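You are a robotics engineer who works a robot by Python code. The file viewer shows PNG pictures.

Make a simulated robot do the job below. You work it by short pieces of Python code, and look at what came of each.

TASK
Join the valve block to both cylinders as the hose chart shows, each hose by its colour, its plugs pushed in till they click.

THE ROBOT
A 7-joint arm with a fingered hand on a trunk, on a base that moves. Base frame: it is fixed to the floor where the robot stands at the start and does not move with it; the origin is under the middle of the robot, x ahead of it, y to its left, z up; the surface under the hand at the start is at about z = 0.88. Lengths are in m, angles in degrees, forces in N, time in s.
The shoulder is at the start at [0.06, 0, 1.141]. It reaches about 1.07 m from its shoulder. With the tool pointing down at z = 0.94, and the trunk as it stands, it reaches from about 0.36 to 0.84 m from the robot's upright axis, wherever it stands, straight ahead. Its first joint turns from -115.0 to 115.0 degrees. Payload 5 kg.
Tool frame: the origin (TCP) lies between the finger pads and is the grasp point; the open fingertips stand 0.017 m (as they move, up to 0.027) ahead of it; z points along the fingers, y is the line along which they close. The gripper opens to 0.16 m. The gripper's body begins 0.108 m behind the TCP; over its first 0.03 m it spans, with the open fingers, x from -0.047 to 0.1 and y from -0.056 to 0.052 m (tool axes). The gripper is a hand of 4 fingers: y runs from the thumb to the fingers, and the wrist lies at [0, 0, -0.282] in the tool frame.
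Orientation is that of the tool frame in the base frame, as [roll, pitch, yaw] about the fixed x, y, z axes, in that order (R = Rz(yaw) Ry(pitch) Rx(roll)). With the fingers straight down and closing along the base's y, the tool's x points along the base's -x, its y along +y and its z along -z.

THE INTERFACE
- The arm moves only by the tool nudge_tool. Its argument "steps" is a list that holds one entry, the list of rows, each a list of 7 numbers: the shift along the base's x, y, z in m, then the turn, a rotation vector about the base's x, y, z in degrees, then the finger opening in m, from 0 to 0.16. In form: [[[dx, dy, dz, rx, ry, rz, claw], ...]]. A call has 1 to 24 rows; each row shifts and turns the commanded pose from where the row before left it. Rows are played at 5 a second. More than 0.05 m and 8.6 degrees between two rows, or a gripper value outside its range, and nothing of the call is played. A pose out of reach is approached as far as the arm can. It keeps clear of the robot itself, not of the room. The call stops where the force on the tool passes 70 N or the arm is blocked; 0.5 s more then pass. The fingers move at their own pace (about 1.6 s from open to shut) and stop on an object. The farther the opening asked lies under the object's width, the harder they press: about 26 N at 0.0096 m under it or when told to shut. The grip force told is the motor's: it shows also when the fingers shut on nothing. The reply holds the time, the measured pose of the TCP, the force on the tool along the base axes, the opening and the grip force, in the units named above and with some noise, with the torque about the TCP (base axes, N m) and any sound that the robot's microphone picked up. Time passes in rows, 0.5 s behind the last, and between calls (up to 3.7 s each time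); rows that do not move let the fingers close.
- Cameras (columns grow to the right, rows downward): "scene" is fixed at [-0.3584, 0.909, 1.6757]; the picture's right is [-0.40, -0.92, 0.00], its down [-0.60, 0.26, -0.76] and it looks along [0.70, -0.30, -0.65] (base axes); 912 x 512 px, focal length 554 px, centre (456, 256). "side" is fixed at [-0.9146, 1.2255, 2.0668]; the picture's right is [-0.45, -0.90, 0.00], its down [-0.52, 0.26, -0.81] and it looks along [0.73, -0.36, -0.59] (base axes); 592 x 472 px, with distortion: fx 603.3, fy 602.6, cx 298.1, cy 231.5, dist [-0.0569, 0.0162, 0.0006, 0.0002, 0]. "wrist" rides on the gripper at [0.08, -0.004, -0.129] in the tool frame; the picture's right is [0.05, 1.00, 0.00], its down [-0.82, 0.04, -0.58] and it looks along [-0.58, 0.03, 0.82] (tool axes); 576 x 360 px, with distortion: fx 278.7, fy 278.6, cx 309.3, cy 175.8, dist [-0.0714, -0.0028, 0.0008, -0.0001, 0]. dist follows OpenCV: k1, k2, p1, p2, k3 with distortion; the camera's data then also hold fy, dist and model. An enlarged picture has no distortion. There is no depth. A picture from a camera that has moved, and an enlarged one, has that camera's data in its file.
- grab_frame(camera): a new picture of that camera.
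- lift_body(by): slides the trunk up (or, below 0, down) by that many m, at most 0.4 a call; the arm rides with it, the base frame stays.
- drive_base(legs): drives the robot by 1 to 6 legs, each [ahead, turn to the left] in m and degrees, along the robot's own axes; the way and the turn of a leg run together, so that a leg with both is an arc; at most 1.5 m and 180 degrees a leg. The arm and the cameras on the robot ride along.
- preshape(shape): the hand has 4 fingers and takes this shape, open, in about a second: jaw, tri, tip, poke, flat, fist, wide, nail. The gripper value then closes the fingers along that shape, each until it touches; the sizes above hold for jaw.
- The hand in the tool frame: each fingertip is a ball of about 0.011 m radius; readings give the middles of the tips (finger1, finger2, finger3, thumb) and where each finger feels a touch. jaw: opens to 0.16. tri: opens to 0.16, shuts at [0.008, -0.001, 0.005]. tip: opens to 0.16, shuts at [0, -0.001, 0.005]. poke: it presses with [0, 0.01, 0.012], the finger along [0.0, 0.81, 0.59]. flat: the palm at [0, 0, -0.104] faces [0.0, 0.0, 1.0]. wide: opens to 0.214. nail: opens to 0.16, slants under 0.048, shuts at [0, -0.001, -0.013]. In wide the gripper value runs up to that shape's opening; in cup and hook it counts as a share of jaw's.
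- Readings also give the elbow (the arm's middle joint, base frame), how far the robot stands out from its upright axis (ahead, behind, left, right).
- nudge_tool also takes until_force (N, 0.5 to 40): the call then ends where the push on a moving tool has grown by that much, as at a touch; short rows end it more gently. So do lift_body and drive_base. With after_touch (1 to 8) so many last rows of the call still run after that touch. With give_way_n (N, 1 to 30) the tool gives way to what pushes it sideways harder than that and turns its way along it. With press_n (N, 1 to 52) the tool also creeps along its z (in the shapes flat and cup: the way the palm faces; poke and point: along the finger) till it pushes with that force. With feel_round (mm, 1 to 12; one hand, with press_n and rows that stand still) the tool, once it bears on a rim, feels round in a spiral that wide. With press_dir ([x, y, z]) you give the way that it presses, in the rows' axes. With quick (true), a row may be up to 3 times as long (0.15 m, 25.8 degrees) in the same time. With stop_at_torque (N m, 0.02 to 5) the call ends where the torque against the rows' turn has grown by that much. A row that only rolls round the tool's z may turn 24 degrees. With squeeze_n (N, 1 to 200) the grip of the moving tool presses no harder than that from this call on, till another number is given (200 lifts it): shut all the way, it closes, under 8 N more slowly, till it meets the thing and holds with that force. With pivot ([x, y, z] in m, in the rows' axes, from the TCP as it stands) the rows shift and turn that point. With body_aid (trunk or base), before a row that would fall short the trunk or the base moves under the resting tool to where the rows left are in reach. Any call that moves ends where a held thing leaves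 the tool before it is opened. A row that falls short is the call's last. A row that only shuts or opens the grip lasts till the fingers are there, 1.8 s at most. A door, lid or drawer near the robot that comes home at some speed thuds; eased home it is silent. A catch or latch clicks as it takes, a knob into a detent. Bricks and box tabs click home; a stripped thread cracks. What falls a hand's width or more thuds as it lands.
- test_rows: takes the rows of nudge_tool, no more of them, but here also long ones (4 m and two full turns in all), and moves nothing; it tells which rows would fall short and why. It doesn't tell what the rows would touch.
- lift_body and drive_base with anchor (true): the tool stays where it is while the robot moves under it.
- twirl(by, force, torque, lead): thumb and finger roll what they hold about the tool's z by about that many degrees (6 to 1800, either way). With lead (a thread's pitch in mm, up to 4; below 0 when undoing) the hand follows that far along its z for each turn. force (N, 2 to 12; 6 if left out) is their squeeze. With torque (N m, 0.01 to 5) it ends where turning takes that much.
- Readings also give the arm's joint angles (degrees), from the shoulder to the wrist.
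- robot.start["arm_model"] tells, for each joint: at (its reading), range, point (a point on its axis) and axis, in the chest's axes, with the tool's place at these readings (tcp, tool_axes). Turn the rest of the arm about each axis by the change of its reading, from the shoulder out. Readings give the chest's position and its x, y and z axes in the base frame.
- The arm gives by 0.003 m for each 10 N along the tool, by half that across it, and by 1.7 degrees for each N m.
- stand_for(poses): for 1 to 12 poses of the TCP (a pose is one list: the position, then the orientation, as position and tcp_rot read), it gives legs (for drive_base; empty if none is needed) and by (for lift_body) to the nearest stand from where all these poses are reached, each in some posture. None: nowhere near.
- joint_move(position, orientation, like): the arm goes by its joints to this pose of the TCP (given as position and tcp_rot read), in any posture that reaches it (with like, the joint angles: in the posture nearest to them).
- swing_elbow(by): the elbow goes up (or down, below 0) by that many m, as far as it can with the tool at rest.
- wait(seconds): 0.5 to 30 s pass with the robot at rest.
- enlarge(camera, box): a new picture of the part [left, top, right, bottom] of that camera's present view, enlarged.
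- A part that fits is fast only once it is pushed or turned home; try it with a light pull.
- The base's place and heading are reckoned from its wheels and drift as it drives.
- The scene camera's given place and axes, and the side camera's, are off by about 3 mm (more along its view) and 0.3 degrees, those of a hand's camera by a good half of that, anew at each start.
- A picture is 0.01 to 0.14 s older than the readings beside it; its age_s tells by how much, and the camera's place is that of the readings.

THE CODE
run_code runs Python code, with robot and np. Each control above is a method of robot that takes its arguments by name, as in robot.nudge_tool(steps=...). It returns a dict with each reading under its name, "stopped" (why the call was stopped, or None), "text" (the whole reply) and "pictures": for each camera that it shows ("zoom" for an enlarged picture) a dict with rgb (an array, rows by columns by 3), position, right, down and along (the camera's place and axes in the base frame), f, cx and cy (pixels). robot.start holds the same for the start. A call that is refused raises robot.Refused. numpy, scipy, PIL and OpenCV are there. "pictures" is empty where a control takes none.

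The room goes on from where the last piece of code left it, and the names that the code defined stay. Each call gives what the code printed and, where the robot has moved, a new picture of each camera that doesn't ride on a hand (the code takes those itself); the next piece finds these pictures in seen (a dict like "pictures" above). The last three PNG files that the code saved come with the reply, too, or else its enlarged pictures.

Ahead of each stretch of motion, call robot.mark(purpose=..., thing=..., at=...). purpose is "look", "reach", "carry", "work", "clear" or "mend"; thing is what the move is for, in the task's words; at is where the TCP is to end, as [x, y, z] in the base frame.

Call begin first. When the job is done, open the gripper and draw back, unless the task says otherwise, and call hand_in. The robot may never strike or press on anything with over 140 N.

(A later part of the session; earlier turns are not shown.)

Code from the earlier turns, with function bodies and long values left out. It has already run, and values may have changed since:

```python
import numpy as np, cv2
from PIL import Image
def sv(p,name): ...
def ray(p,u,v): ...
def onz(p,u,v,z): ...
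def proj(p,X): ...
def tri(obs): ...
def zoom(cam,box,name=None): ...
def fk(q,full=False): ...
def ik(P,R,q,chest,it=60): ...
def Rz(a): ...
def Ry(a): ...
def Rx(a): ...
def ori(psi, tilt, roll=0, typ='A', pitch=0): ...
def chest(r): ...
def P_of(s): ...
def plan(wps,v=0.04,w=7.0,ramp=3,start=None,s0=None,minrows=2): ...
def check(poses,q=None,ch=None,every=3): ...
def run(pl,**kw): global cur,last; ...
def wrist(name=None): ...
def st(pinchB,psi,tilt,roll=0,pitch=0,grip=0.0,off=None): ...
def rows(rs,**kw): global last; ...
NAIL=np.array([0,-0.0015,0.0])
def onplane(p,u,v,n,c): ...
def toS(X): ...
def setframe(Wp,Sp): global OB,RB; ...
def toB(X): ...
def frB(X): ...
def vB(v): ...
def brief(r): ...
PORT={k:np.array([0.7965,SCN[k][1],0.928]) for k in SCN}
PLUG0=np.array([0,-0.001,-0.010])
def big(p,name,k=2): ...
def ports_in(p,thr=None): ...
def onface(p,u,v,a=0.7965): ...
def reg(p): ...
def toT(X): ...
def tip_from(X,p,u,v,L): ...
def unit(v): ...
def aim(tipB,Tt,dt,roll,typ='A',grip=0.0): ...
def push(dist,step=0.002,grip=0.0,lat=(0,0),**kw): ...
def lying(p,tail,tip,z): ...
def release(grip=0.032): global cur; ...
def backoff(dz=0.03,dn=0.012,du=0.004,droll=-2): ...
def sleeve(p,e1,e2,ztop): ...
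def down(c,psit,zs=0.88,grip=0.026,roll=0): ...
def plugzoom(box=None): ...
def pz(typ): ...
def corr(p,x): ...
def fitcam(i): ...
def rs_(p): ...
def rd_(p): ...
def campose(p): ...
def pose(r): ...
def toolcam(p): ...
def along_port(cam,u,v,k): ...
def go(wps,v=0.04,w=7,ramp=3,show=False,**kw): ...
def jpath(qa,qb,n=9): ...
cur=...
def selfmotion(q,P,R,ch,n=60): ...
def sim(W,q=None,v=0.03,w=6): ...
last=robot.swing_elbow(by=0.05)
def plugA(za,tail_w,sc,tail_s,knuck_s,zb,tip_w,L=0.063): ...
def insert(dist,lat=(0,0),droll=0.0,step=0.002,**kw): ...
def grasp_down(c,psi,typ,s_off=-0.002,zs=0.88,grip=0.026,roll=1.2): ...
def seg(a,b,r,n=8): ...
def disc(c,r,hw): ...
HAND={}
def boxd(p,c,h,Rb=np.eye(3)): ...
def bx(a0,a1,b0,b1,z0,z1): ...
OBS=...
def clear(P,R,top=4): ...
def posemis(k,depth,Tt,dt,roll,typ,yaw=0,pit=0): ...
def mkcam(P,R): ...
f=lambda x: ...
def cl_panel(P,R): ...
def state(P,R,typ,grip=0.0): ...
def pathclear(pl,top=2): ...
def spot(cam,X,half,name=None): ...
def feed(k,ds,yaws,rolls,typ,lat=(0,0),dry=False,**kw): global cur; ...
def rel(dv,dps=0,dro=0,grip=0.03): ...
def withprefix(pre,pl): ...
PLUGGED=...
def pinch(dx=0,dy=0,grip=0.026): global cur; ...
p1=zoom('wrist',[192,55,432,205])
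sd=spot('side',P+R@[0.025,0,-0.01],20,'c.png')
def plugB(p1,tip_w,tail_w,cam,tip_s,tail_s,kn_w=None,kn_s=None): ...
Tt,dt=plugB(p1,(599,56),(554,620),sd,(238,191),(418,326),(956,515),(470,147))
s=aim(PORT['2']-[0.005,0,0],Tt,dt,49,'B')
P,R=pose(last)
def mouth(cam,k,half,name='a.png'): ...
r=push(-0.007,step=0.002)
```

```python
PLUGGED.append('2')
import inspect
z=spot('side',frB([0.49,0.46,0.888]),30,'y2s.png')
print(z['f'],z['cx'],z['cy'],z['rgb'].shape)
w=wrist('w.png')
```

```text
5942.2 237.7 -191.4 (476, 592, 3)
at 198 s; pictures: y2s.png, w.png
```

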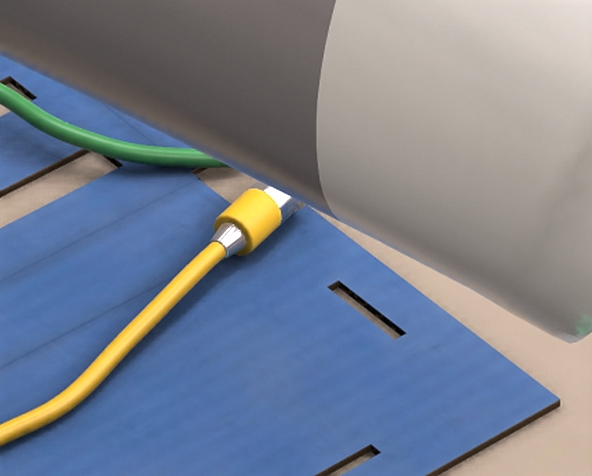

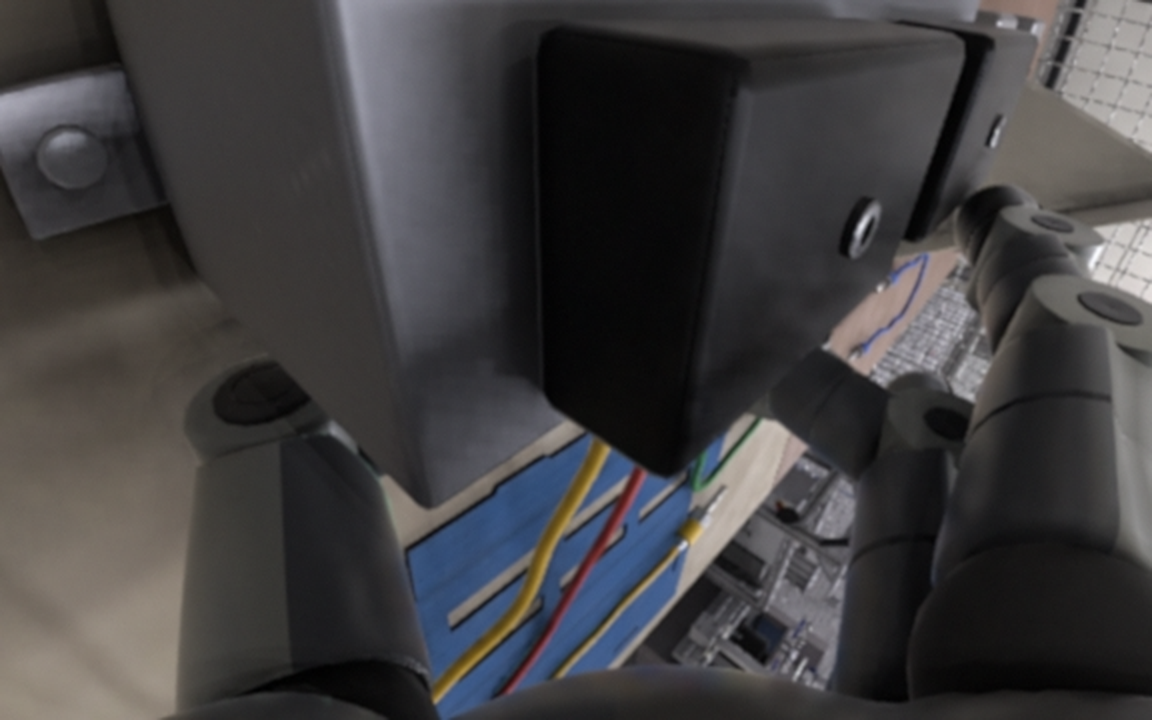

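```python
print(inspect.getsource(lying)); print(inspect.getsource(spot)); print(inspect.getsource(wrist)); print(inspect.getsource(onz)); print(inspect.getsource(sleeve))
zw=zoom('wrist',[310,215,390,295],'zw.png'); print(zw['rgb'].shape)
for nm,(u,v),zz in [('sleeve',(250,220),0.8895),('tail',(218,243),0.8895),('hex',(281,199),0.8895),('green',(200,158),0.886),('green2',(100,143),0.886),('green3',(30,112),0.886),('hose',(150,312),0.887),('hose2',(70,400),0.887),('cardcorner',(559,402),0.882)]:
    print(nm,onz(z,u,v,zz))
```

```text
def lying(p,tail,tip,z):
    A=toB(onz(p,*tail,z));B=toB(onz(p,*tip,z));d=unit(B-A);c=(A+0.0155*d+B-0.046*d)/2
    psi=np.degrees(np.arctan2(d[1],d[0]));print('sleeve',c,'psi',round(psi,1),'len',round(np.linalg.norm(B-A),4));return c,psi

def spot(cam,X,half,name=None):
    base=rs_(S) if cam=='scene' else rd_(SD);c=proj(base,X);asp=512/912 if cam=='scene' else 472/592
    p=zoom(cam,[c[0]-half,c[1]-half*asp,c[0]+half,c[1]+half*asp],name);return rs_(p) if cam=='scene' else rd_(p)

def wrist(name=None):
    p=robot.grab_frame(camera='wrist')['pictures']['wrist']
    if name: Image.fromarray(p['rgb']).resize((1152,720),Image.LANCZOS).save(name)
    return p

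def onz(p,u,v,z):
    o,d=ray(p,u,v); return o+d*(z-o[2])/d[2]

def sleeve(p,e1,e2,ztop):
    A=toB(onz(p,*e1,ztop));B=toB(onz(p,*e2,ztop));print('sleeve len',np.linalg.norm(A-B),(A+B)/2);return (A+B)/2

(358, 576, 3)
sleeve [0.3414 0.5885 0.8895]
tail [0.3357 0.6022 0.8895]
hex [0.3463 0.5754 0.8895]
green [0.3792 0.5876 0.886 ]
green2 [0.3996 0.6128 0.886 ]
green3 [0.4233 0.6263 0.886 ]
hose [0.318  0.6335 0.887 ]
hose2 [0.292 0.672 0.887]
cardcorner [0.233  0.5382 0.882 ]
at 198 s; pictures: zw.png
```

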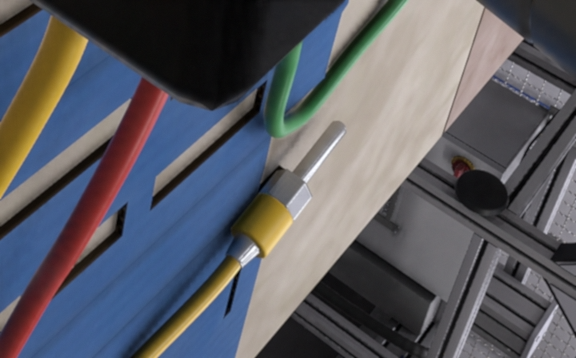

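```python
for nm,(u,v),zz in [('sleeve',(250,220),0.8895),('tail',(218,243),0.8895),('hex',(281,199),0.8895),('green',(200,158),0.886),('green2',(100,143),0.886),('green3',(30,112),0.886),('hose',(150,312),0.887),('hose2',(70,400),0.887),('cardcorner',(559,402),0.882)]:
    print(nm,toB(onz(z,u,v,zz)))
c,psi=lying(zw,(236,263),(340,127),0.8895)
for nm,(u,v),zz in [('sleeve',(263,226),0.8895),('green',(277,128),0.886),('green2',(340,67),0.886),('green3',(400,3),0.886),('g4',(290,50),0.886)]:
    print(nm,toB(onz(zw,u,v,zz)))
print(toB(tri([(z,250,220),(zw,263,226)])[0]) if isinstance(tri([(z,250,220),(zw,263,226)]),tuple) else toB(tri([(z,250,220),(zw,263,226)])))
print(HAND.keys(),OBS.keys())
```

```text
sleeve [0.5074 0.4663 0.8895]
tail [0.5061 0.481  0.8895]
hex [0.5082 0.4523 0.8895]
green [0.5432 0.454  0.886 ]
green2 [0.5702 0.4719 0.886 ]
green3 [0.597  0.4776 0.886 ]
hose [0.4987 0.5162 0.887 ]
hose2 [0.4855 0.5607 0.887 ]
cardcorner [0.3889 0.4509 0.882 ]
sleeve [0.4972 0.4619 0.8895] psi -73.6 len 0.064
sleeve [0.4982 0.4631 0.8895]
green [0.5452 0.461  0.886 ]
green2 [0.5437 0.4216 0.886 ]
green3 [0.5463 0.3807 0.886 ]
g4 [0.5837 0.4634 0.886 ]
[0.5054 0.4681 0.8918]
dict_keys(['f1', 'f3', 'f2', 'th', 'palm', 'cam']) dict_keys(['panel', 'OUT', 'IN', 'barrel', 'VB', 'c1', 'c2', 'UP', 'DOWN', 'barrel2', 'chart', 'table'])
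at 198 s; pictures: none, as the robot has not moved
```

```python
print(NAIL,PLUG0)
b0=backoff(dn=0.016); b0[7]=0.032
pg=st([0.503,0.466,0.917],-258,0,grip=0.026,off=NAIL)
mid=np.array([0.66,0.56,1.0,-205,0,25,0,0.028])
mid2=np.array([0.54,0.485,0.975,-250,0,4,0,0.026])
print(b0,pg)
W=[b0,mid,mid2,pg]
Q,n=sim(W); print(n); print(np.round(Q[::3],0))
pl=plan(W,v=0.03,w=6)
for p,R in pl[2][::2]: print(np.round(toB(p),3),clear(p,R,2))
```

```text
[ 0.     -0.0015  0.    ] [ 0.    -0.001 -0.01 ]
[   0.7591    0.6336    0.9477 -180.4119    0.       47.0034    0.9364
    0.032 ] [   0.5015    0.4657    0.917  -258.        0.        0.        0.
    0.026 ]
20
[[ -0.  64. -21.  58. -56.  94.  89.]
 [  1.  51. -19.  71. -50.  92.  92.]
 [  8.  41. -17.  81. -40.  87.  98.]
 [ 13.  33. -18.  92. -30.  81. 106.]
 [ 17.  27. -20. 101. -20.  73. 115.]
 [ 20.  20. -23. 113. -11.  62. 125.]
 [ 24.  19. -24. 125.   0.  44. 130.]]
[0.772 0.618 0.93 ] [(2.4, 'f2', 'plug2'), (4.6, 'th', 'plug2')]
[0.743 0.628 0.961] [(30.7, 'th', 'plug2'), (34.5, 'th', 'VB')]
[0.708 0.601 0.984] [(41.0, 'th', 'plug2'), (61.1, 'th', 'VB')]
[0.677 0.573 0.997] [(58.3, 'th', 'plug2'), (69.8, 'th', 'plug3')]
[0.646 0.55  1.   ] [(78.5, 'th', 'plug3'), (81.9, 'th', 'plug2')]
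[0.618 0.532 0.997] [(92.8, 'th', 'plug3'), (99.7, 'th', 'plug4')]
[0.593 0.516 0.993] [(108.8, 'th', 'plug4'), (111.4, 'th', 'table')]
[0.566 0.5   0.985] [(101.5, 'f3', 'table'), (101.6, 'f1', 'table')]
[0.53  0.48  0.967] [(74.8, 'f3', 'table'), (74.8, 'f1', 'table')]
[0.506 0.468 0.925] [(29.4, 'f3', 'table'), (29.4, 'f1', 'table')]
at 198 s; pictures: none, as the robot has not moved
```

```python
robot.mark(purpose='clear',thing='yellow hose plug in valve port 2',at=frB(b0[:3]).tolist())
release()
b0=backoff(dn=0.016); b0[7]=0.032
robot.mark(purpose='reach',thing='second plug of the yellow hose',at=frB(pg[:3]).tolist())
go([b0,mid,mid2,pg],v=0.03,w=6)
w=wrist('a.png'); zg=zoom('wrist',[230,85,390,185],'b.png')
```

```text
t 200.9 B [0.7751 0.6107 0.9243] F(B) [ 0.3  0.5 -0.3] M [ 0.02 -0.01 -0.03] gap 0.0322 gf 0.1 q [0.3, 65.3, -21.0, 57.1, -55.6, 94.0, 89.6]
    mean force: [0.01, 0.14, 0.01]
    fingertips: [[0.0294, 0.1235, -0.014], [-0.0002, 0.0273, -0.0111], [-0.0299, 0.1239, -0.013], [0.0004, -0.0292, -0.0139]]
    mean F(B) [0.05 0.13 0.01]
rows 20
t 205.4 B [0.4989 0.4655 0.9153] F(B) [-0.8  0.2  0. ] M [-0.03 -0.01 -0.03] gap 0.0269 gf 0.0 q [23.2, 19.6, -25.3, 126.8, 3.2, 42.3, 128.5]
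    fingertips: [[0.0299, 0.1246, -0.0148], [-0.0003, 0.0237, -0.012], [-0.0293, 0.1236, -0.0126], [-0.0002, -0.0256, -0.0134]]
at 205 s; pictures: scene, side, a.png, b.png
```

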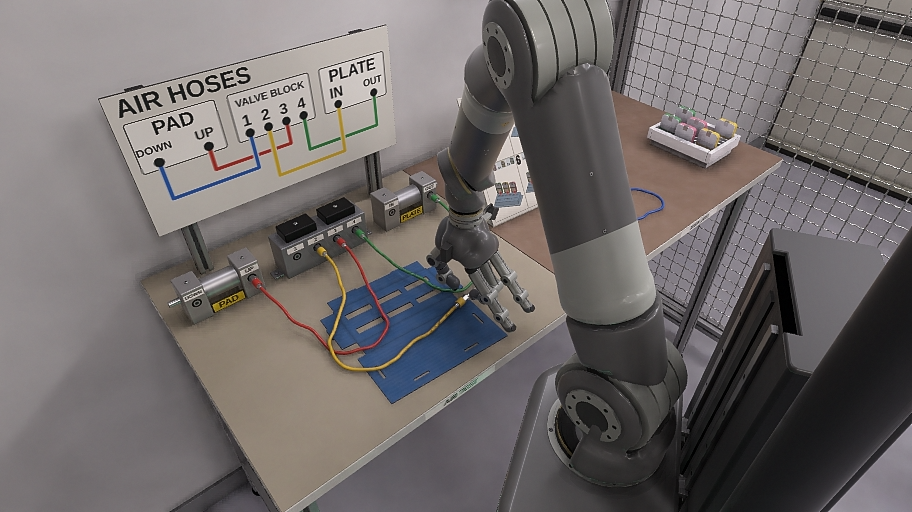

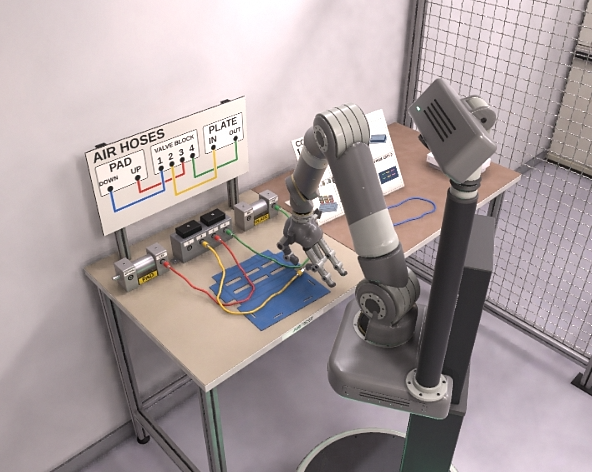

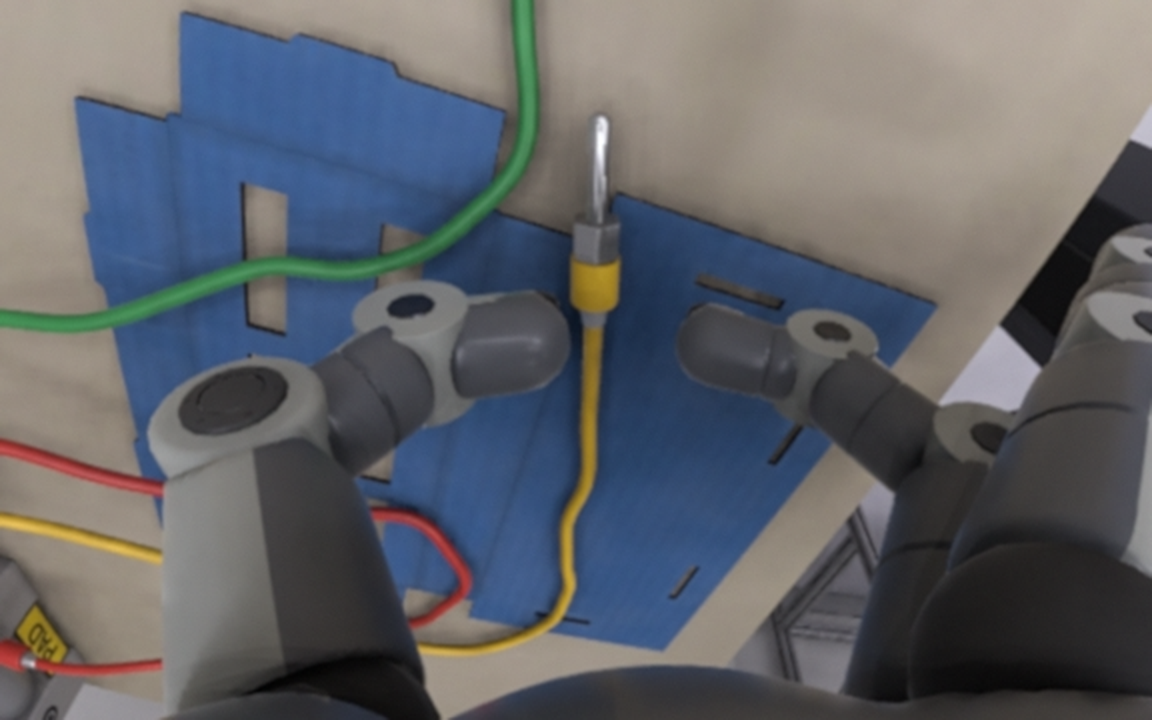

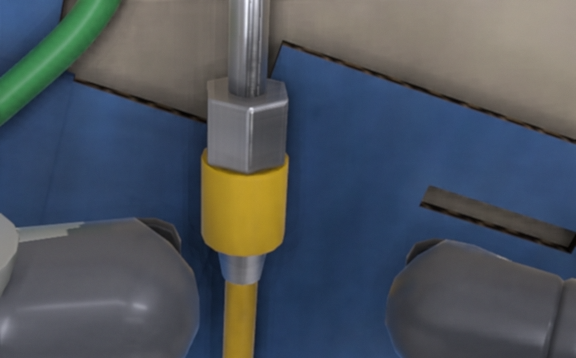

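```python
c=sleeve(zg,(245,172),(243,254),0.897)
_,psi=lying(w,(593/2,326/2),(600/2,119/2),0.8895)
print(toB(onz(w,430/2,248/2,0.886)),toB(onz(w,490/2,200/2,0.886)))
robot.mark(purpose='reach',thing='second plug of the yellow hose',at=frB([c[0],c[1],0.883]).tolist())
grasp_down(c,psi,'B',s_off=-0.004,zs=0.882,roll=1.2)
zc=zoom('wrist',[230,120,390,220],'b.png')
```

```text
sleeve len 0.015815033297314388 [0.5052 0.4682 0.897 ]
sleeve [0.5055 0.469  0.8895] psi -78.1 len 0.0655
[0.5571 0.4733 0.886 ] [0.541  0.4532 0.886 ]
rows 4
t 206.7 B [0.5037 0.472  0.8829] F(B) [-0.9 -1.  -0.3] M [ 0.01 -0.04  0.01] gap 0.0269 gf 0.1 q [23.8, 24.5, -23.5, 126.1, 7.2, 38.6, 128.1]
    fingertips: [[0.0299, 0.1246, -0.0148], [-0.0003, 0.0237, -0.012], [-0.0293, 0.1236, -0.0126], [-0.0002, -0.0256, -0.0134]]
   residual [-0.0007 -0.0002  0.    ]
t 207.9 B [0.5049 0.4723 0.8803] F(B) [ 0.8 -1.3  2.8] M [ 0.   -0.05 -0.02] gap 0.0271 gf 0.1 q [24.0, 24.8, -23.3, 126.3, 7.8, 37.9, 128.0]
    mean force: [0.2, 0.22, 0.44]
    fingertips: [[0.0299, 0.1246, -0.0148], [-0.0003, 0.0237, -0.012], [-0.0293, 0.1236, -0.0126], [-0.0002, -0.0256, -0.0134]]
    touch: [-, -, -, [-0.0008, -0.0259, -0.0024]]
    mean F(B) [0.26 0.15 0.44]
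at 208 s; pictures: scene, side, b.png
```

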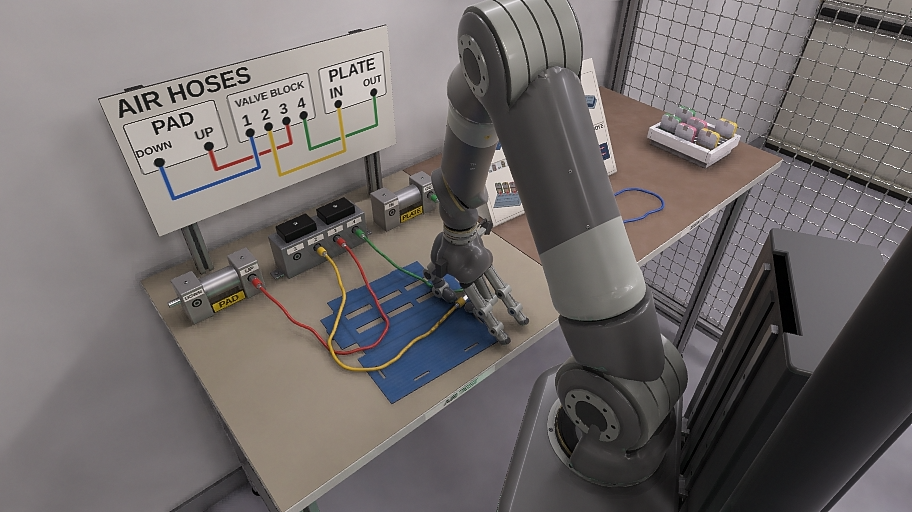

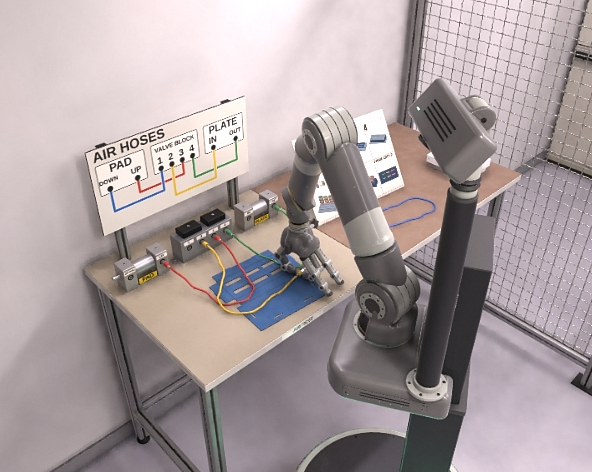

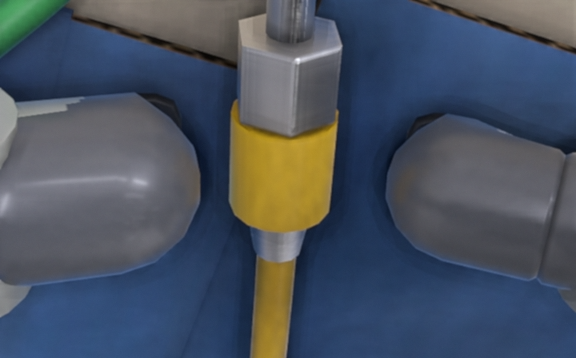

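```python
pinch(-0.0015,-0.0013)
robot.mark(purpose='carry',thing='second plug of the yellow hose to PLATE IN',at=frB(PORT['IN']-[0.075,0,0]).tolist())
rows([[0,0,0.008,0,0,0,0]]*2,squeeze_n=20)
zc=zoom('wrist',[230,60,390,220],'b.png')
for roll in (30,33,36,39,42):
    print(roll)
    for depth in (-0.026,0.0,0.03,0.032):
        s=aim(PORT['IN']+[depth,0,0],[0.0515,-0.0015,-0.010],[1,0,-0.03],roll,'B');print('  ',depth,clear(*P_of(s),4))
```

```text
t 209.2 B [0.5044 0.4724 0.8798] F(B) [-0.1 -0.7  2.1] M [ 0.   -0.03  0.  ] gap 0.012 gf 4.5 q [23.2, 25.0, -23.6, 126.1, 7.4, 38.1, 128.8]
    mean force: [1.46, 0.38, 3.3]
    fingertips: [[0.0305, 0.1235, -0.0137], [-0.0001, 0.015, -0.0118], [-0.03, 0.1209, -0.0119], [0.0007, -0.0202, -0.0156]]
    touch: [-, [-0.0003, 0.0079, -0.0081], -, [-0.0004, -0.0156, -0.0074]]
    mean F(B) [ 1.51 -0.08  3.3 ]
t 210.2 B [0.5042 0.473  0.8956] F(B) [ 0.9  0.9 -0.6] M [-0.   -0.04  0.  ] gap 0.0075 gf 20.4 q [22.1, 23.2, -24.8, 126.0, 5.4, 40.4, 129.3]
    fingertips: [[0.0309, 0.0971, 0.0033], [-0.0001, 0.013, -0.0119], [-0.0302, 0.1067, -0.001], [-0.0003, -0.0179, -0.0148]]
    touch: [-, [-0.0006, 0.0055, -0.0107], -, [-0.0004, -0.0092, -0.0113]]
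30
   -0.026 [(9.0, 'th', 'plug4'), (25.7, 'f1', 'plugOUT'), (29.1, 'th', 'table'), (37.2, 'f1', 'OUT')]
   0.0 [(8.3, 'th', 'plug4'), (11.5, 'f1', 'OUT'), (19.7, 'f1', 'barrel'), (21.7, 'f1', 'plugOUT')]
   0.03 [(-6.1, 'f1', 'OUT'), (1.3, 'f1', 'barrel'), (2.3, 'th', 'VB'), (4.3, 'th', 'plug4')]
   0.032 [(-6.1, 'f1', 'OUT'), (0.3, 'th', 'VB'), (1.3, 'f1', 'barrel'), (4.3, 'th', 'plug4')]
33
   -0.026 [(6.9, 'th', 'plug4'), (27.2, 'th', 'table'), (30.5, 'f1', 'plugOUT'), (37.9, 'f1', 'OUT')]
   0.0 [(6.1, 'th', 'plug4'), (13.1, 'f1', 'OUT'), (21.7, 'f1', 'barrel'), (27.1, 'f1', 'plugOUT')]
   0.03 [(-1.4, 'f1', 'OUT'), (2.1, 'th', 'plug4'), (2.3, 'th', 'VB'), (5.6, 'f1', 'barrel')]
   0.032 [(-1.4, 'f1', 'OUT'), (0.3, 'th', 'VB'), (2.1, 'th', 'plug4'), (5.6, 'f1', 'barrel')]
36
   -0.026 [(5.5, 'th', 'plug4'), (25.2, 'th', 'table'), (34.4, 'cam', 'c2'), (35.5, 'f1', 'plugOUT')]
   0.0 [(4.6, 'th', 'plug4'), (15.3, 'f1', 'OUT'), (24.2, 'f1', 'barrel'), (25.2, 'th', 'table')]
   0.03 [(0.6, 'th', 'plug4'), (2.3, 'th', 'VB'), (3.2, 'f1', 'OUT'), (7.3, 'palm', 'c2')]
   0.032 [(0.3, 'th', 'VB'), (0.6, 'th', 'plug4'), (3.2, 'f1', 'OUT'), (6.2, 'palm', 'c2')]
39
   -0.026 [(4.9, 'th', 'plug4'), (23.2, 'th', 'table'), (29.5, 'cam', 'c2'), (40.5, 'f1', 'plugOUT')]
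   0.0 [(3.9, 'th', 'plug4'), (18.1, 'f1', 'OUT'), (23.2, 'th', 'table'), (27.0, 'f1', 'barrel')]
   0.03 [(-0.1, 'th', 'plug4'), (2.3, 'th', 'VB'), (3.4, 'palm', 'c2'), (7.9, 'f1', 'OUT')]
   0.032 [(-0.1, 'th', 'plug4'), (0.3, 'th', 'VB'), (2.2, 'palm', 'c2'), (6.7, 'f2', 'IN')]
42
   -0.026 [(3.6, 'th', 'plug4'), (21.2, 'th', 'table'), (24.9, 'cam', 'c2'), (37.3, 'palm', 'plug4')]
   0.0 [(2.6, 'th', 'plug4'), (21.2, 'th', 'table'), (21.5, 'f1', 'OUT'), (24.9, 'cam', 'c2')]
   0.03 [(-1.4, 'th', 'plug4'), (-0.3, 'palm', 'c2'), (2.3, 'th', 'VB'), (8.6, 'th', 'IN')]
   0.032 [(-1.7, 'palm', 'c2'), (-1.4, 'th', 'plug4'), (0.3, 'th', 'VB'), (6.7, 'f2', 'IN')]
at 210 s; pictures: scene, side, b.png
```

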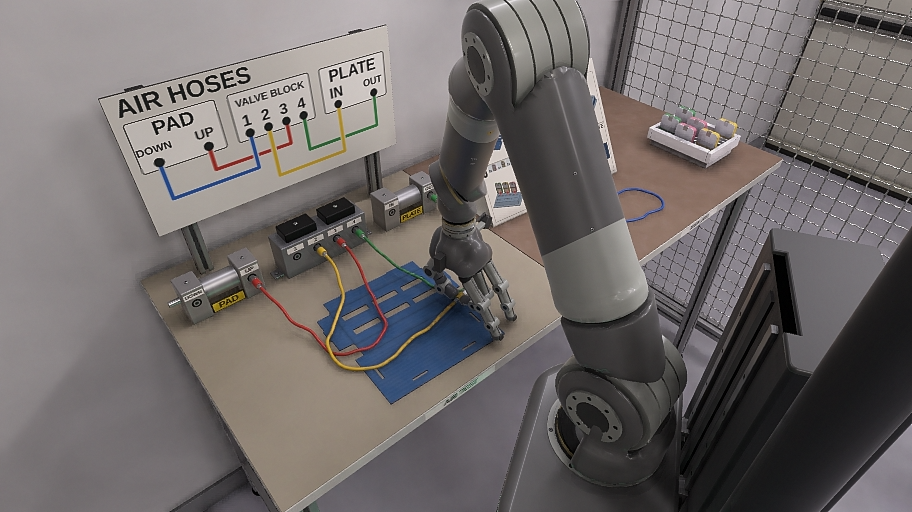

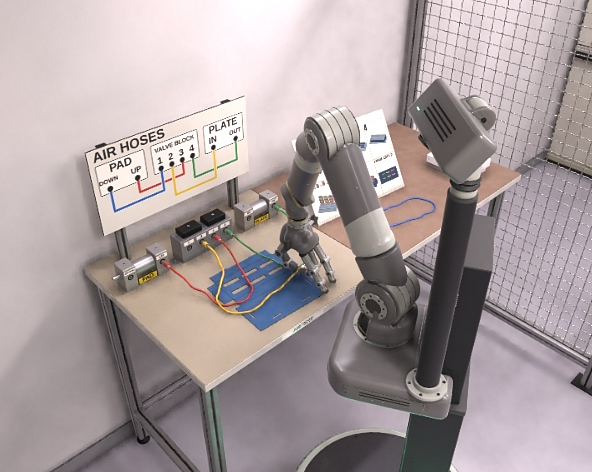

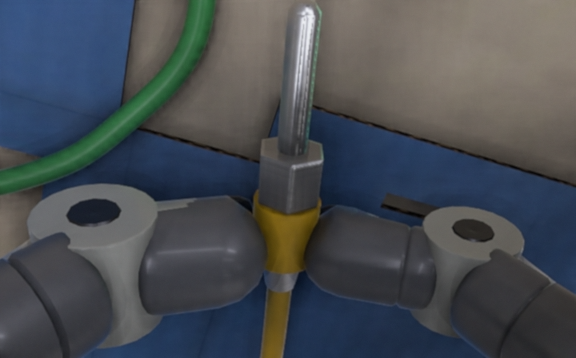

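```python
Tt=np.array([0.0515,-0.0015,-0.010]);dt=unit(np.array([1,0,-0.03]))
sA=aim(PORT['IN']+[-0.026,0,0.001],Tt,dt,36,'B')
m1=np.array([0.56,0.465,0.96,-235,0,10,0,0])
m2=sA+np.array([-0.04,0.005,0.035,-8,0,-4,0,0])
W=[m1,m2,sA]
Q,n=sim(W); print(n); print(np.round(Q[::3],0))
pl=plan(W,v=0.025,w=6)
for p,R in pl[2][::2]: print(np.round(toB(p),3),clear(p,R,2))
go(W,v=0.025,w=6)
p1=zoom('wrist',[192,55,432,205]);big(p1,'a.png')
P,R=pose(last)
ps=spot('scene',P+R@[0.025,0,-0.01],32,'b.png');pd=spot('side',P+R@[0.025,0,-0.01],20,'c.png')
```

```text
17
[[ 22.  23. -25. 124.   3.  43. 128.]
 [ 21.  24. -25. 113. -10.  59. 118.]
 [ 20.  30. -23. 103. -19.  67. 107.]
 [ 19.  35. -22.  96. -28.  71.  97.]
 [ 16.  40. -22.  91. -36.  70.  90.]
 [ 15.  47. -22.  86. -42.  64.  89.]]
[0.509 0.473 0.903] [(9.2, 'f1', 'table'), (9.2, 'f3', 'table')]
[0.531 0.47  0.937] [(49.4, 'f1', 'table'), (49.4, 'f3', 'table')]
[0.558 0.465 0.96 ] [(79.3, 'th', 'table'), (80.0, 'f1', 'table')]
[0.584 0.458 0.96 ] [(77.8, 'th', 'table'), (85.4, 'f2', 'table')]
[0.608 0.448 0.96 ] [(75.0, 'th', 'table'), (78.0, 'th', 'plug4')]
[0.634 0.437 0.96 ] [(62.2, 'th', 'plug4'), (70.7, 'th', 'table')]
[0.664 0.426 0.959] [(46.1, 'th', 'plug4'), (66.1, 'th', 'table')]
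[0.702 0.419 0.942] [(18.1, 'th', 'plug4'), (45.7, 'th', 'table')]
[0.719 0.418 0.924] [(5.7, 'th', 'plug4'), (26.2, 'th', 'table')]
rows 17
t 214.1 B [0.719  0.4173 0.924 ] F(B) [0.3 0.1 0.5] M [-0.01 -0.03  0.  ] gap 0.007 gf 20.0 q [14.7, 48.3, -22.3, 85.0, -41.5, 62.6, 89.0]
    fingertips: [[0.0295, 0.0949, 0.0044], [-0.0004, 0.0116, -0.0116], [-0.0298, 0.0943, 0.005], [0.0003, -0.0182, -0.0135]]
    touch: [-, [-0.0007, 0.005, -0.0102], -, [0.0005, -0.0085, -0.0104]]
at 214 s; pictures: scene, side, a.png, b.png, c.png
```

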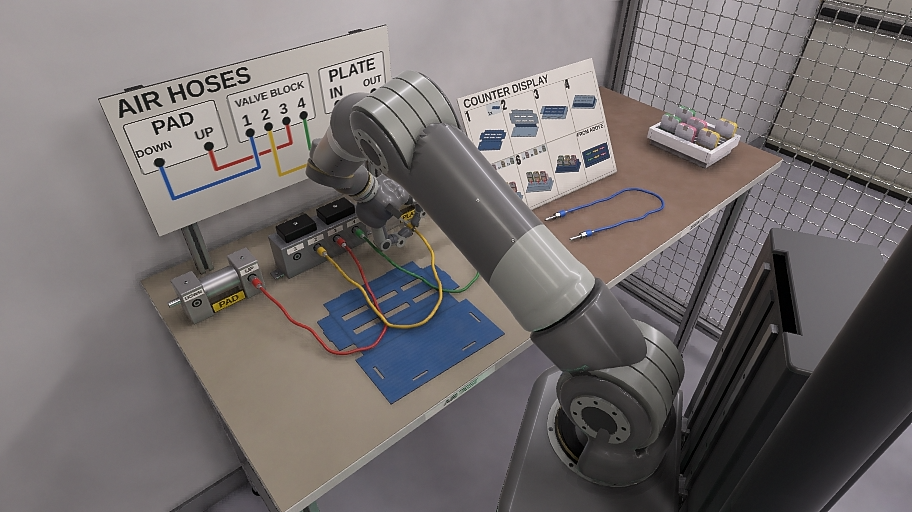

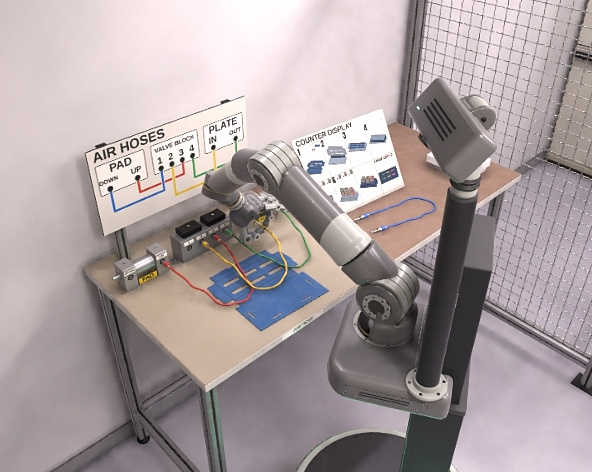

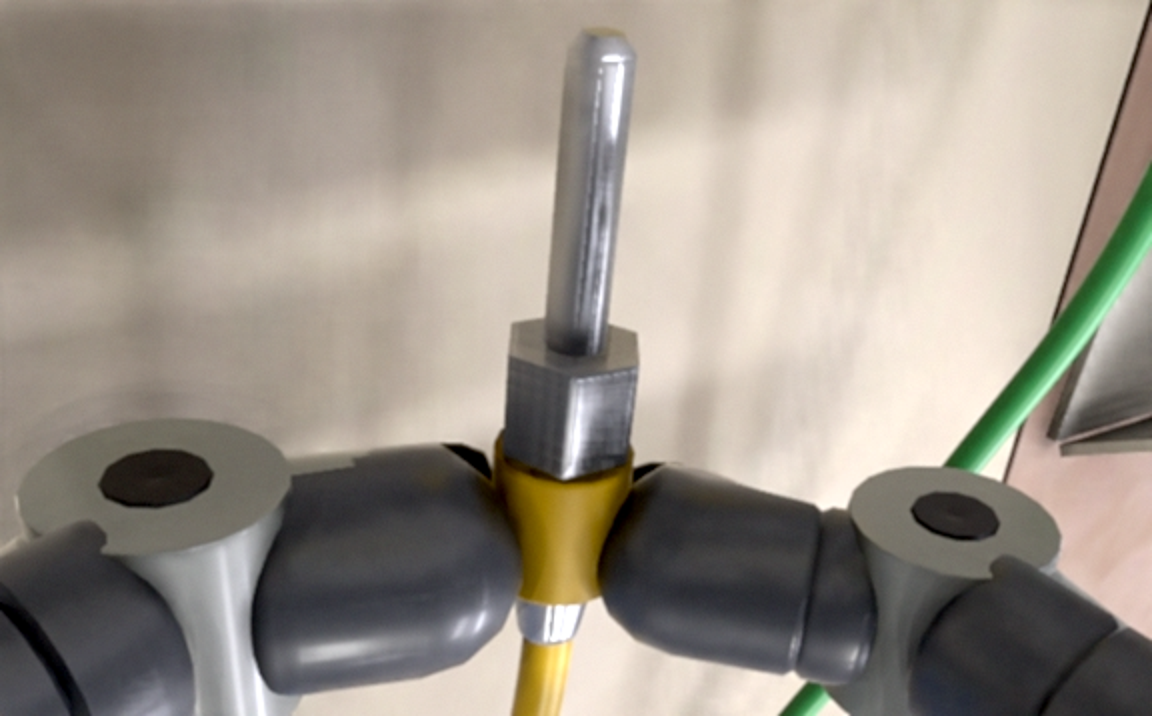

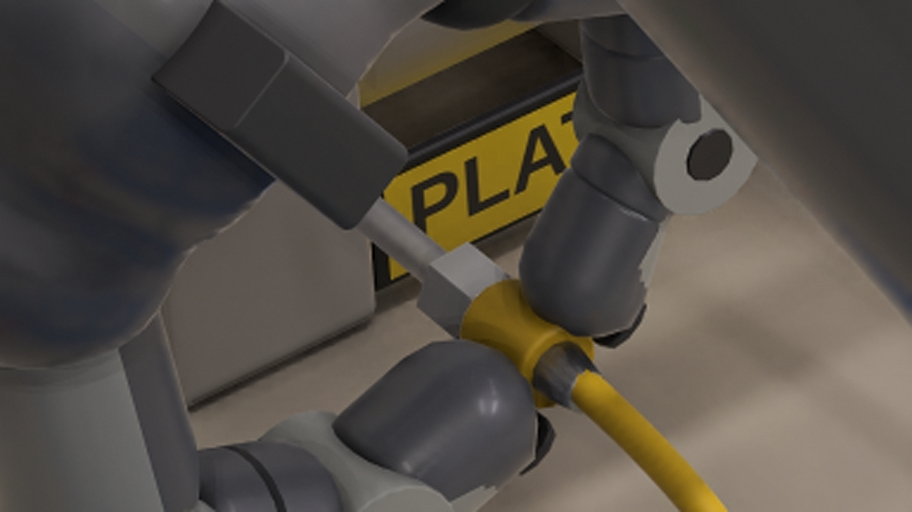

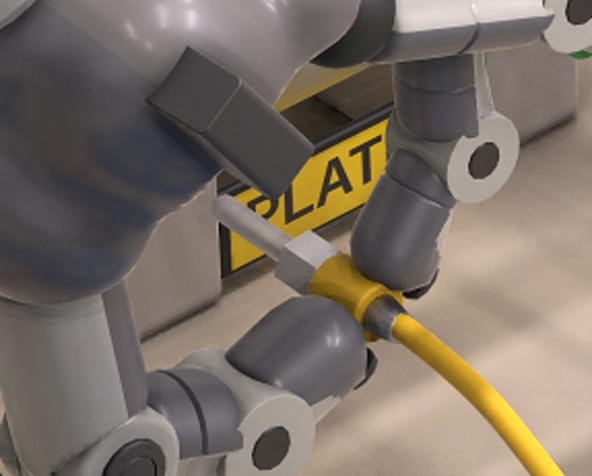

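```python
print(plugB(p1,(602,42),(549,630),pd,(217,203),(396,326)))
```

```text
tip [ 0.0534 -0.0005 -0.01  ] tail [-0.0108 -0.0021 -0.0104] [0.0013 0.0013] len 0.0643 dir [0.9996 0.0257 0.0072]
(array([ 0.0534, -0.0005, -0.01  ]), array([0.9996, 0.0257, 0.0072]))
at 214 s; pictures: none, as the robot has not moved
```

```python
Tt,dt=np.array([0.0533,-0.0007,-0.010]),unit(np.array([0.9996,0.0257,0.0]))
for roll in (34,35,36,37):
    s=aim(PORT['IN']+[0.031,0,0],Tt,dt,roll,'B');print(roll,clear(*P_of(s),4))
robot.mark(purpose='carry',thing='second plug of the yellow hose to PLATE IN',at=frB(aim(PORT['IN']-[0.005,0,0],Tt,dt,35.5,'B')[:3]).tolist())
go([aim(PORT['IN']-[0.005,0,0],Tt,dt,35.5,'B')],v=0.009,w=2.5,ramp=2)
pm=mouth('side','IN',18,'a.png'); pm2=mouth('scene','IN',28,'b.png')
p1=zoom('wrist',[192,15,432,165]);big(p1,'c.png')
```

```text
34 [(-0.6, 'f1', 'OUT'), (2.5, 'th', 'plug4'), (6.1, 'th', 'VB'), (6.4, 'f1', 'barrel')]
35 [(0.9, 'f1', 'OUT'), (2.1, 'th', 'plug4'), (6.1, 'th', 'VB'), (7.9, 'f1', 'barrel')]
36 [(1.7, 'th', 'plug4'), (2.5, 'f1', 'OUT'), (6.1, 'th', 'VB'), (8.9, 'f2', 'IN')]
37 [(1.5, 'th', 'plug4'), (4.0, 'f1', 'OUT'), (6.1, 'th', 'VB'), (8.7, 'palm', 'c2')]
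rows 4
t 215.3 B [0.7374 0.4188 0.9212] F(B) [ 0.2  0.3 -0.4] M [ 0.01 -0.01 -0.03] gap 0.007 gf 20.0 q [15.8, 49.5, -21.5, 82.3, -41.1, 62.0, 87.0]
    fingertips: [[0.0295, 0.0949, 0.0044], [-0.0004, 0.0116, -0.0116], [-0.0298, 0.0943, 0.005], [0.0003, -0.0182, -0.0135]]
    touch: [-, [-0.0002, 0.0049, -0.0108], -, [0.0, -0.0085, -0.0112]]
port px [529.0496 444.0525] ideal tip px [562.9388 466.0762] model tip px [548.1896 479.9711] px/mm b,z [-7.1466  3.5831] [-0.4301 -7.6086]
port px [410.8849 221.7111] ideal tip px [434.2857 240.0383] model tip px [422.5267 250.4292] px/mm b,z [-5.7622  2.6753] [-0.5203 -5.6883]
at 215 s; pictures: scene, side, a.png, b.png, c.png
```

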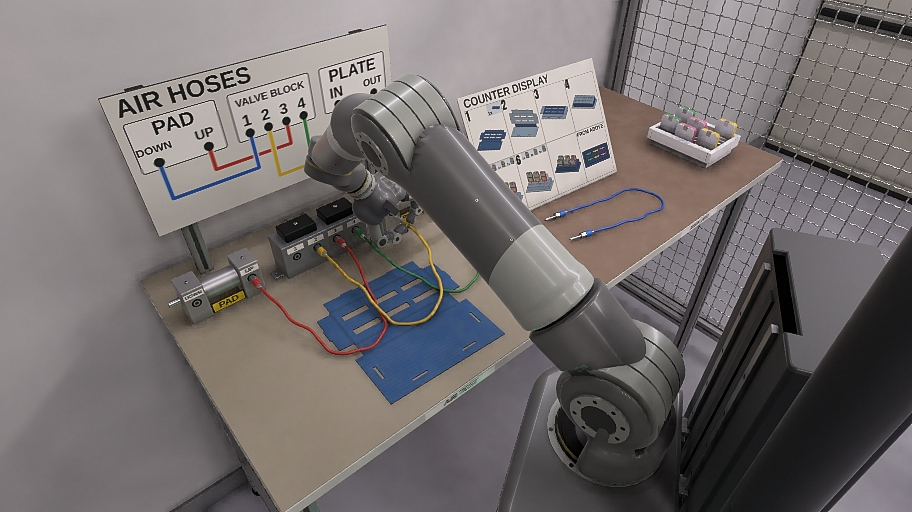

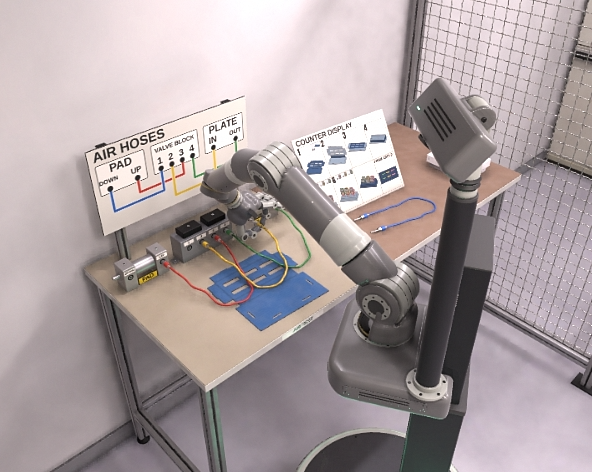

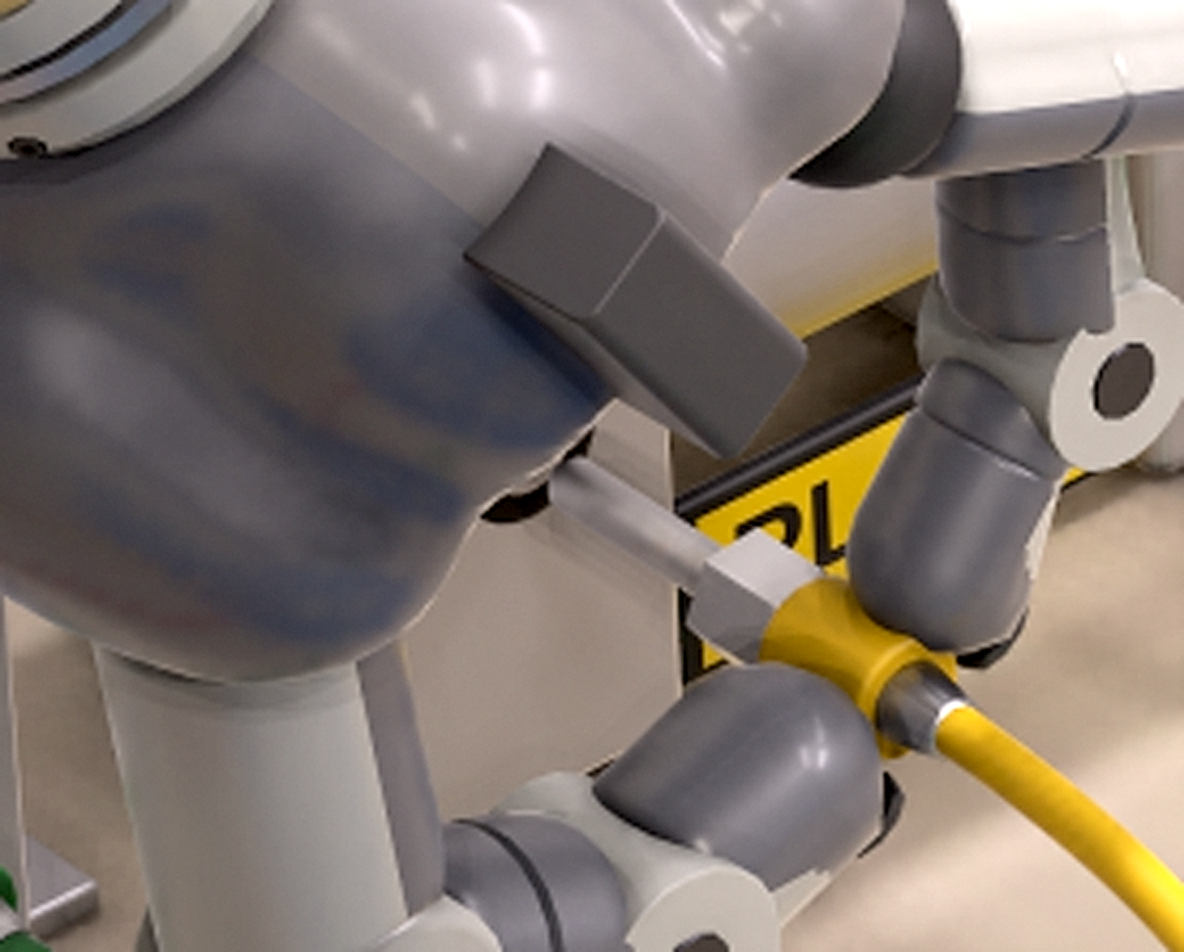

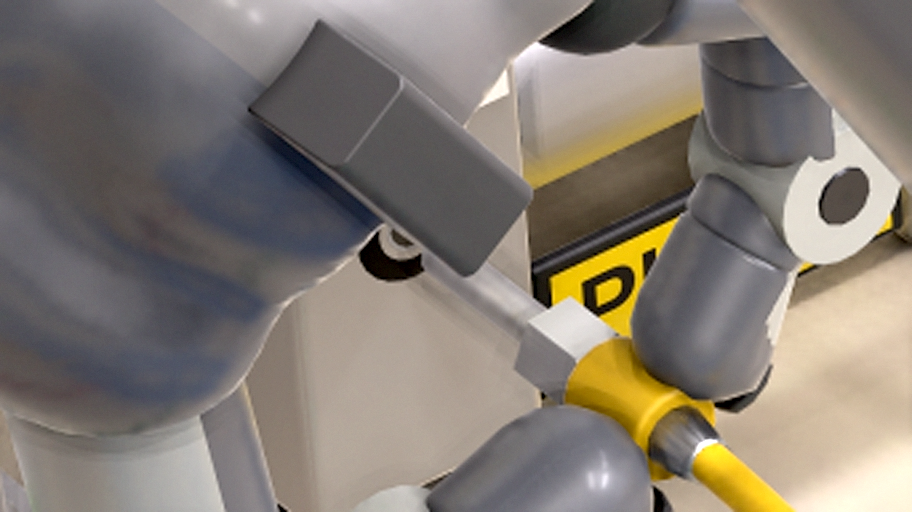

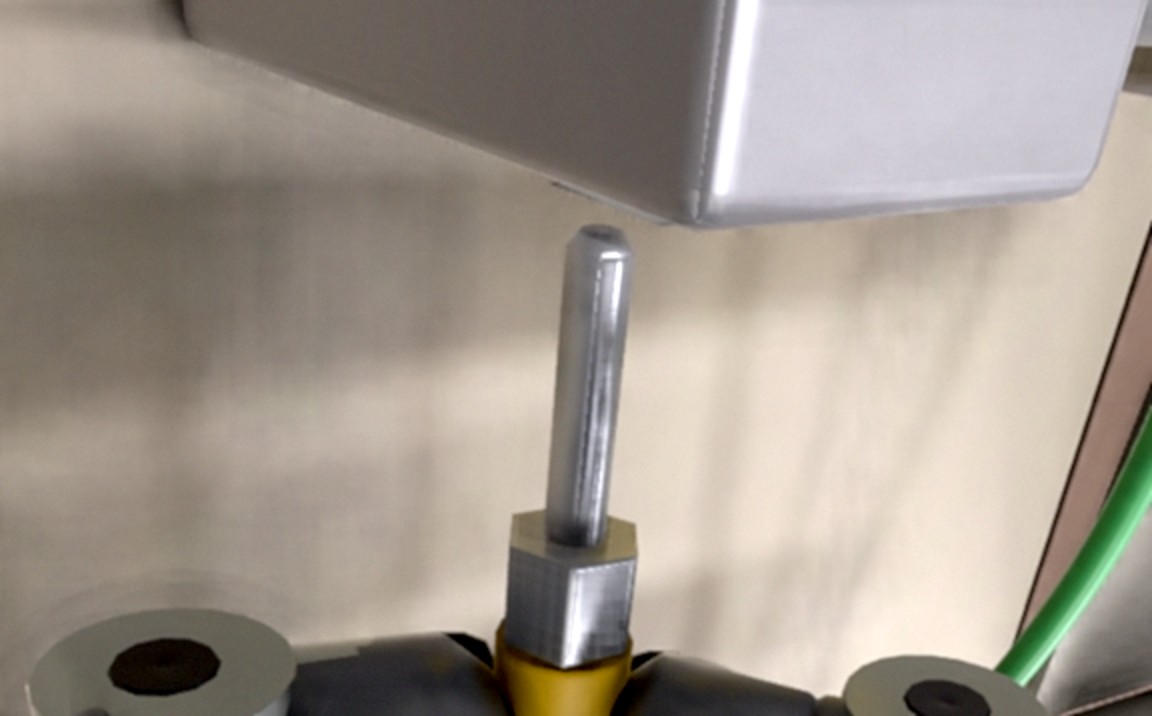

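```python
robot.mark(purpose='work',thing='yellow hose plug into PLATE IN',at=frB(toB(pose(last)[0])+[0.037,0,0]).tolist())
r=insert(0.041,lat=(-0.001,0.0004),droll=0.7,until_force=19)
print(r['stopped'],[l for l in r['text'].split('\n') if 'heard' in l])
pm=mouth('side','IN',22,'a.png')
```

```text
t 219.9 B [0.7739 0.4163 0.9211] F(B) [-10.7  -1.6   1.7] M [-0.02 -0.1   0.24] gap 0.0068 gf 20.0 q [18.3, 54.5, -20.6, 72.0, -40.0, 67.2, 81.7]
    fingertips: [[0.0295, 0.0949, 0.0044], [0.001, 0.0128, -0.0121], [-0.0298, 0.0943, 0.005], [0.0004, -0.0184, -0.0146]]
    touch: [-, [0.0004, 0.0051, -0.0109], -, [-0.0005, -0.0095, -0.0113]]
    heard: snap
    tip [0.8273 0.4235 0.9279]
None ['heard: snap']
port px [536.8416 461.5456] ideal tip px [380.055  359.6537] model tip px [383.8833 363.2961] px/mm b,z [-6.2498  3.1335] [-0.3761 -6.6539]
at 220 s; pictures: scene, side, a.png
```

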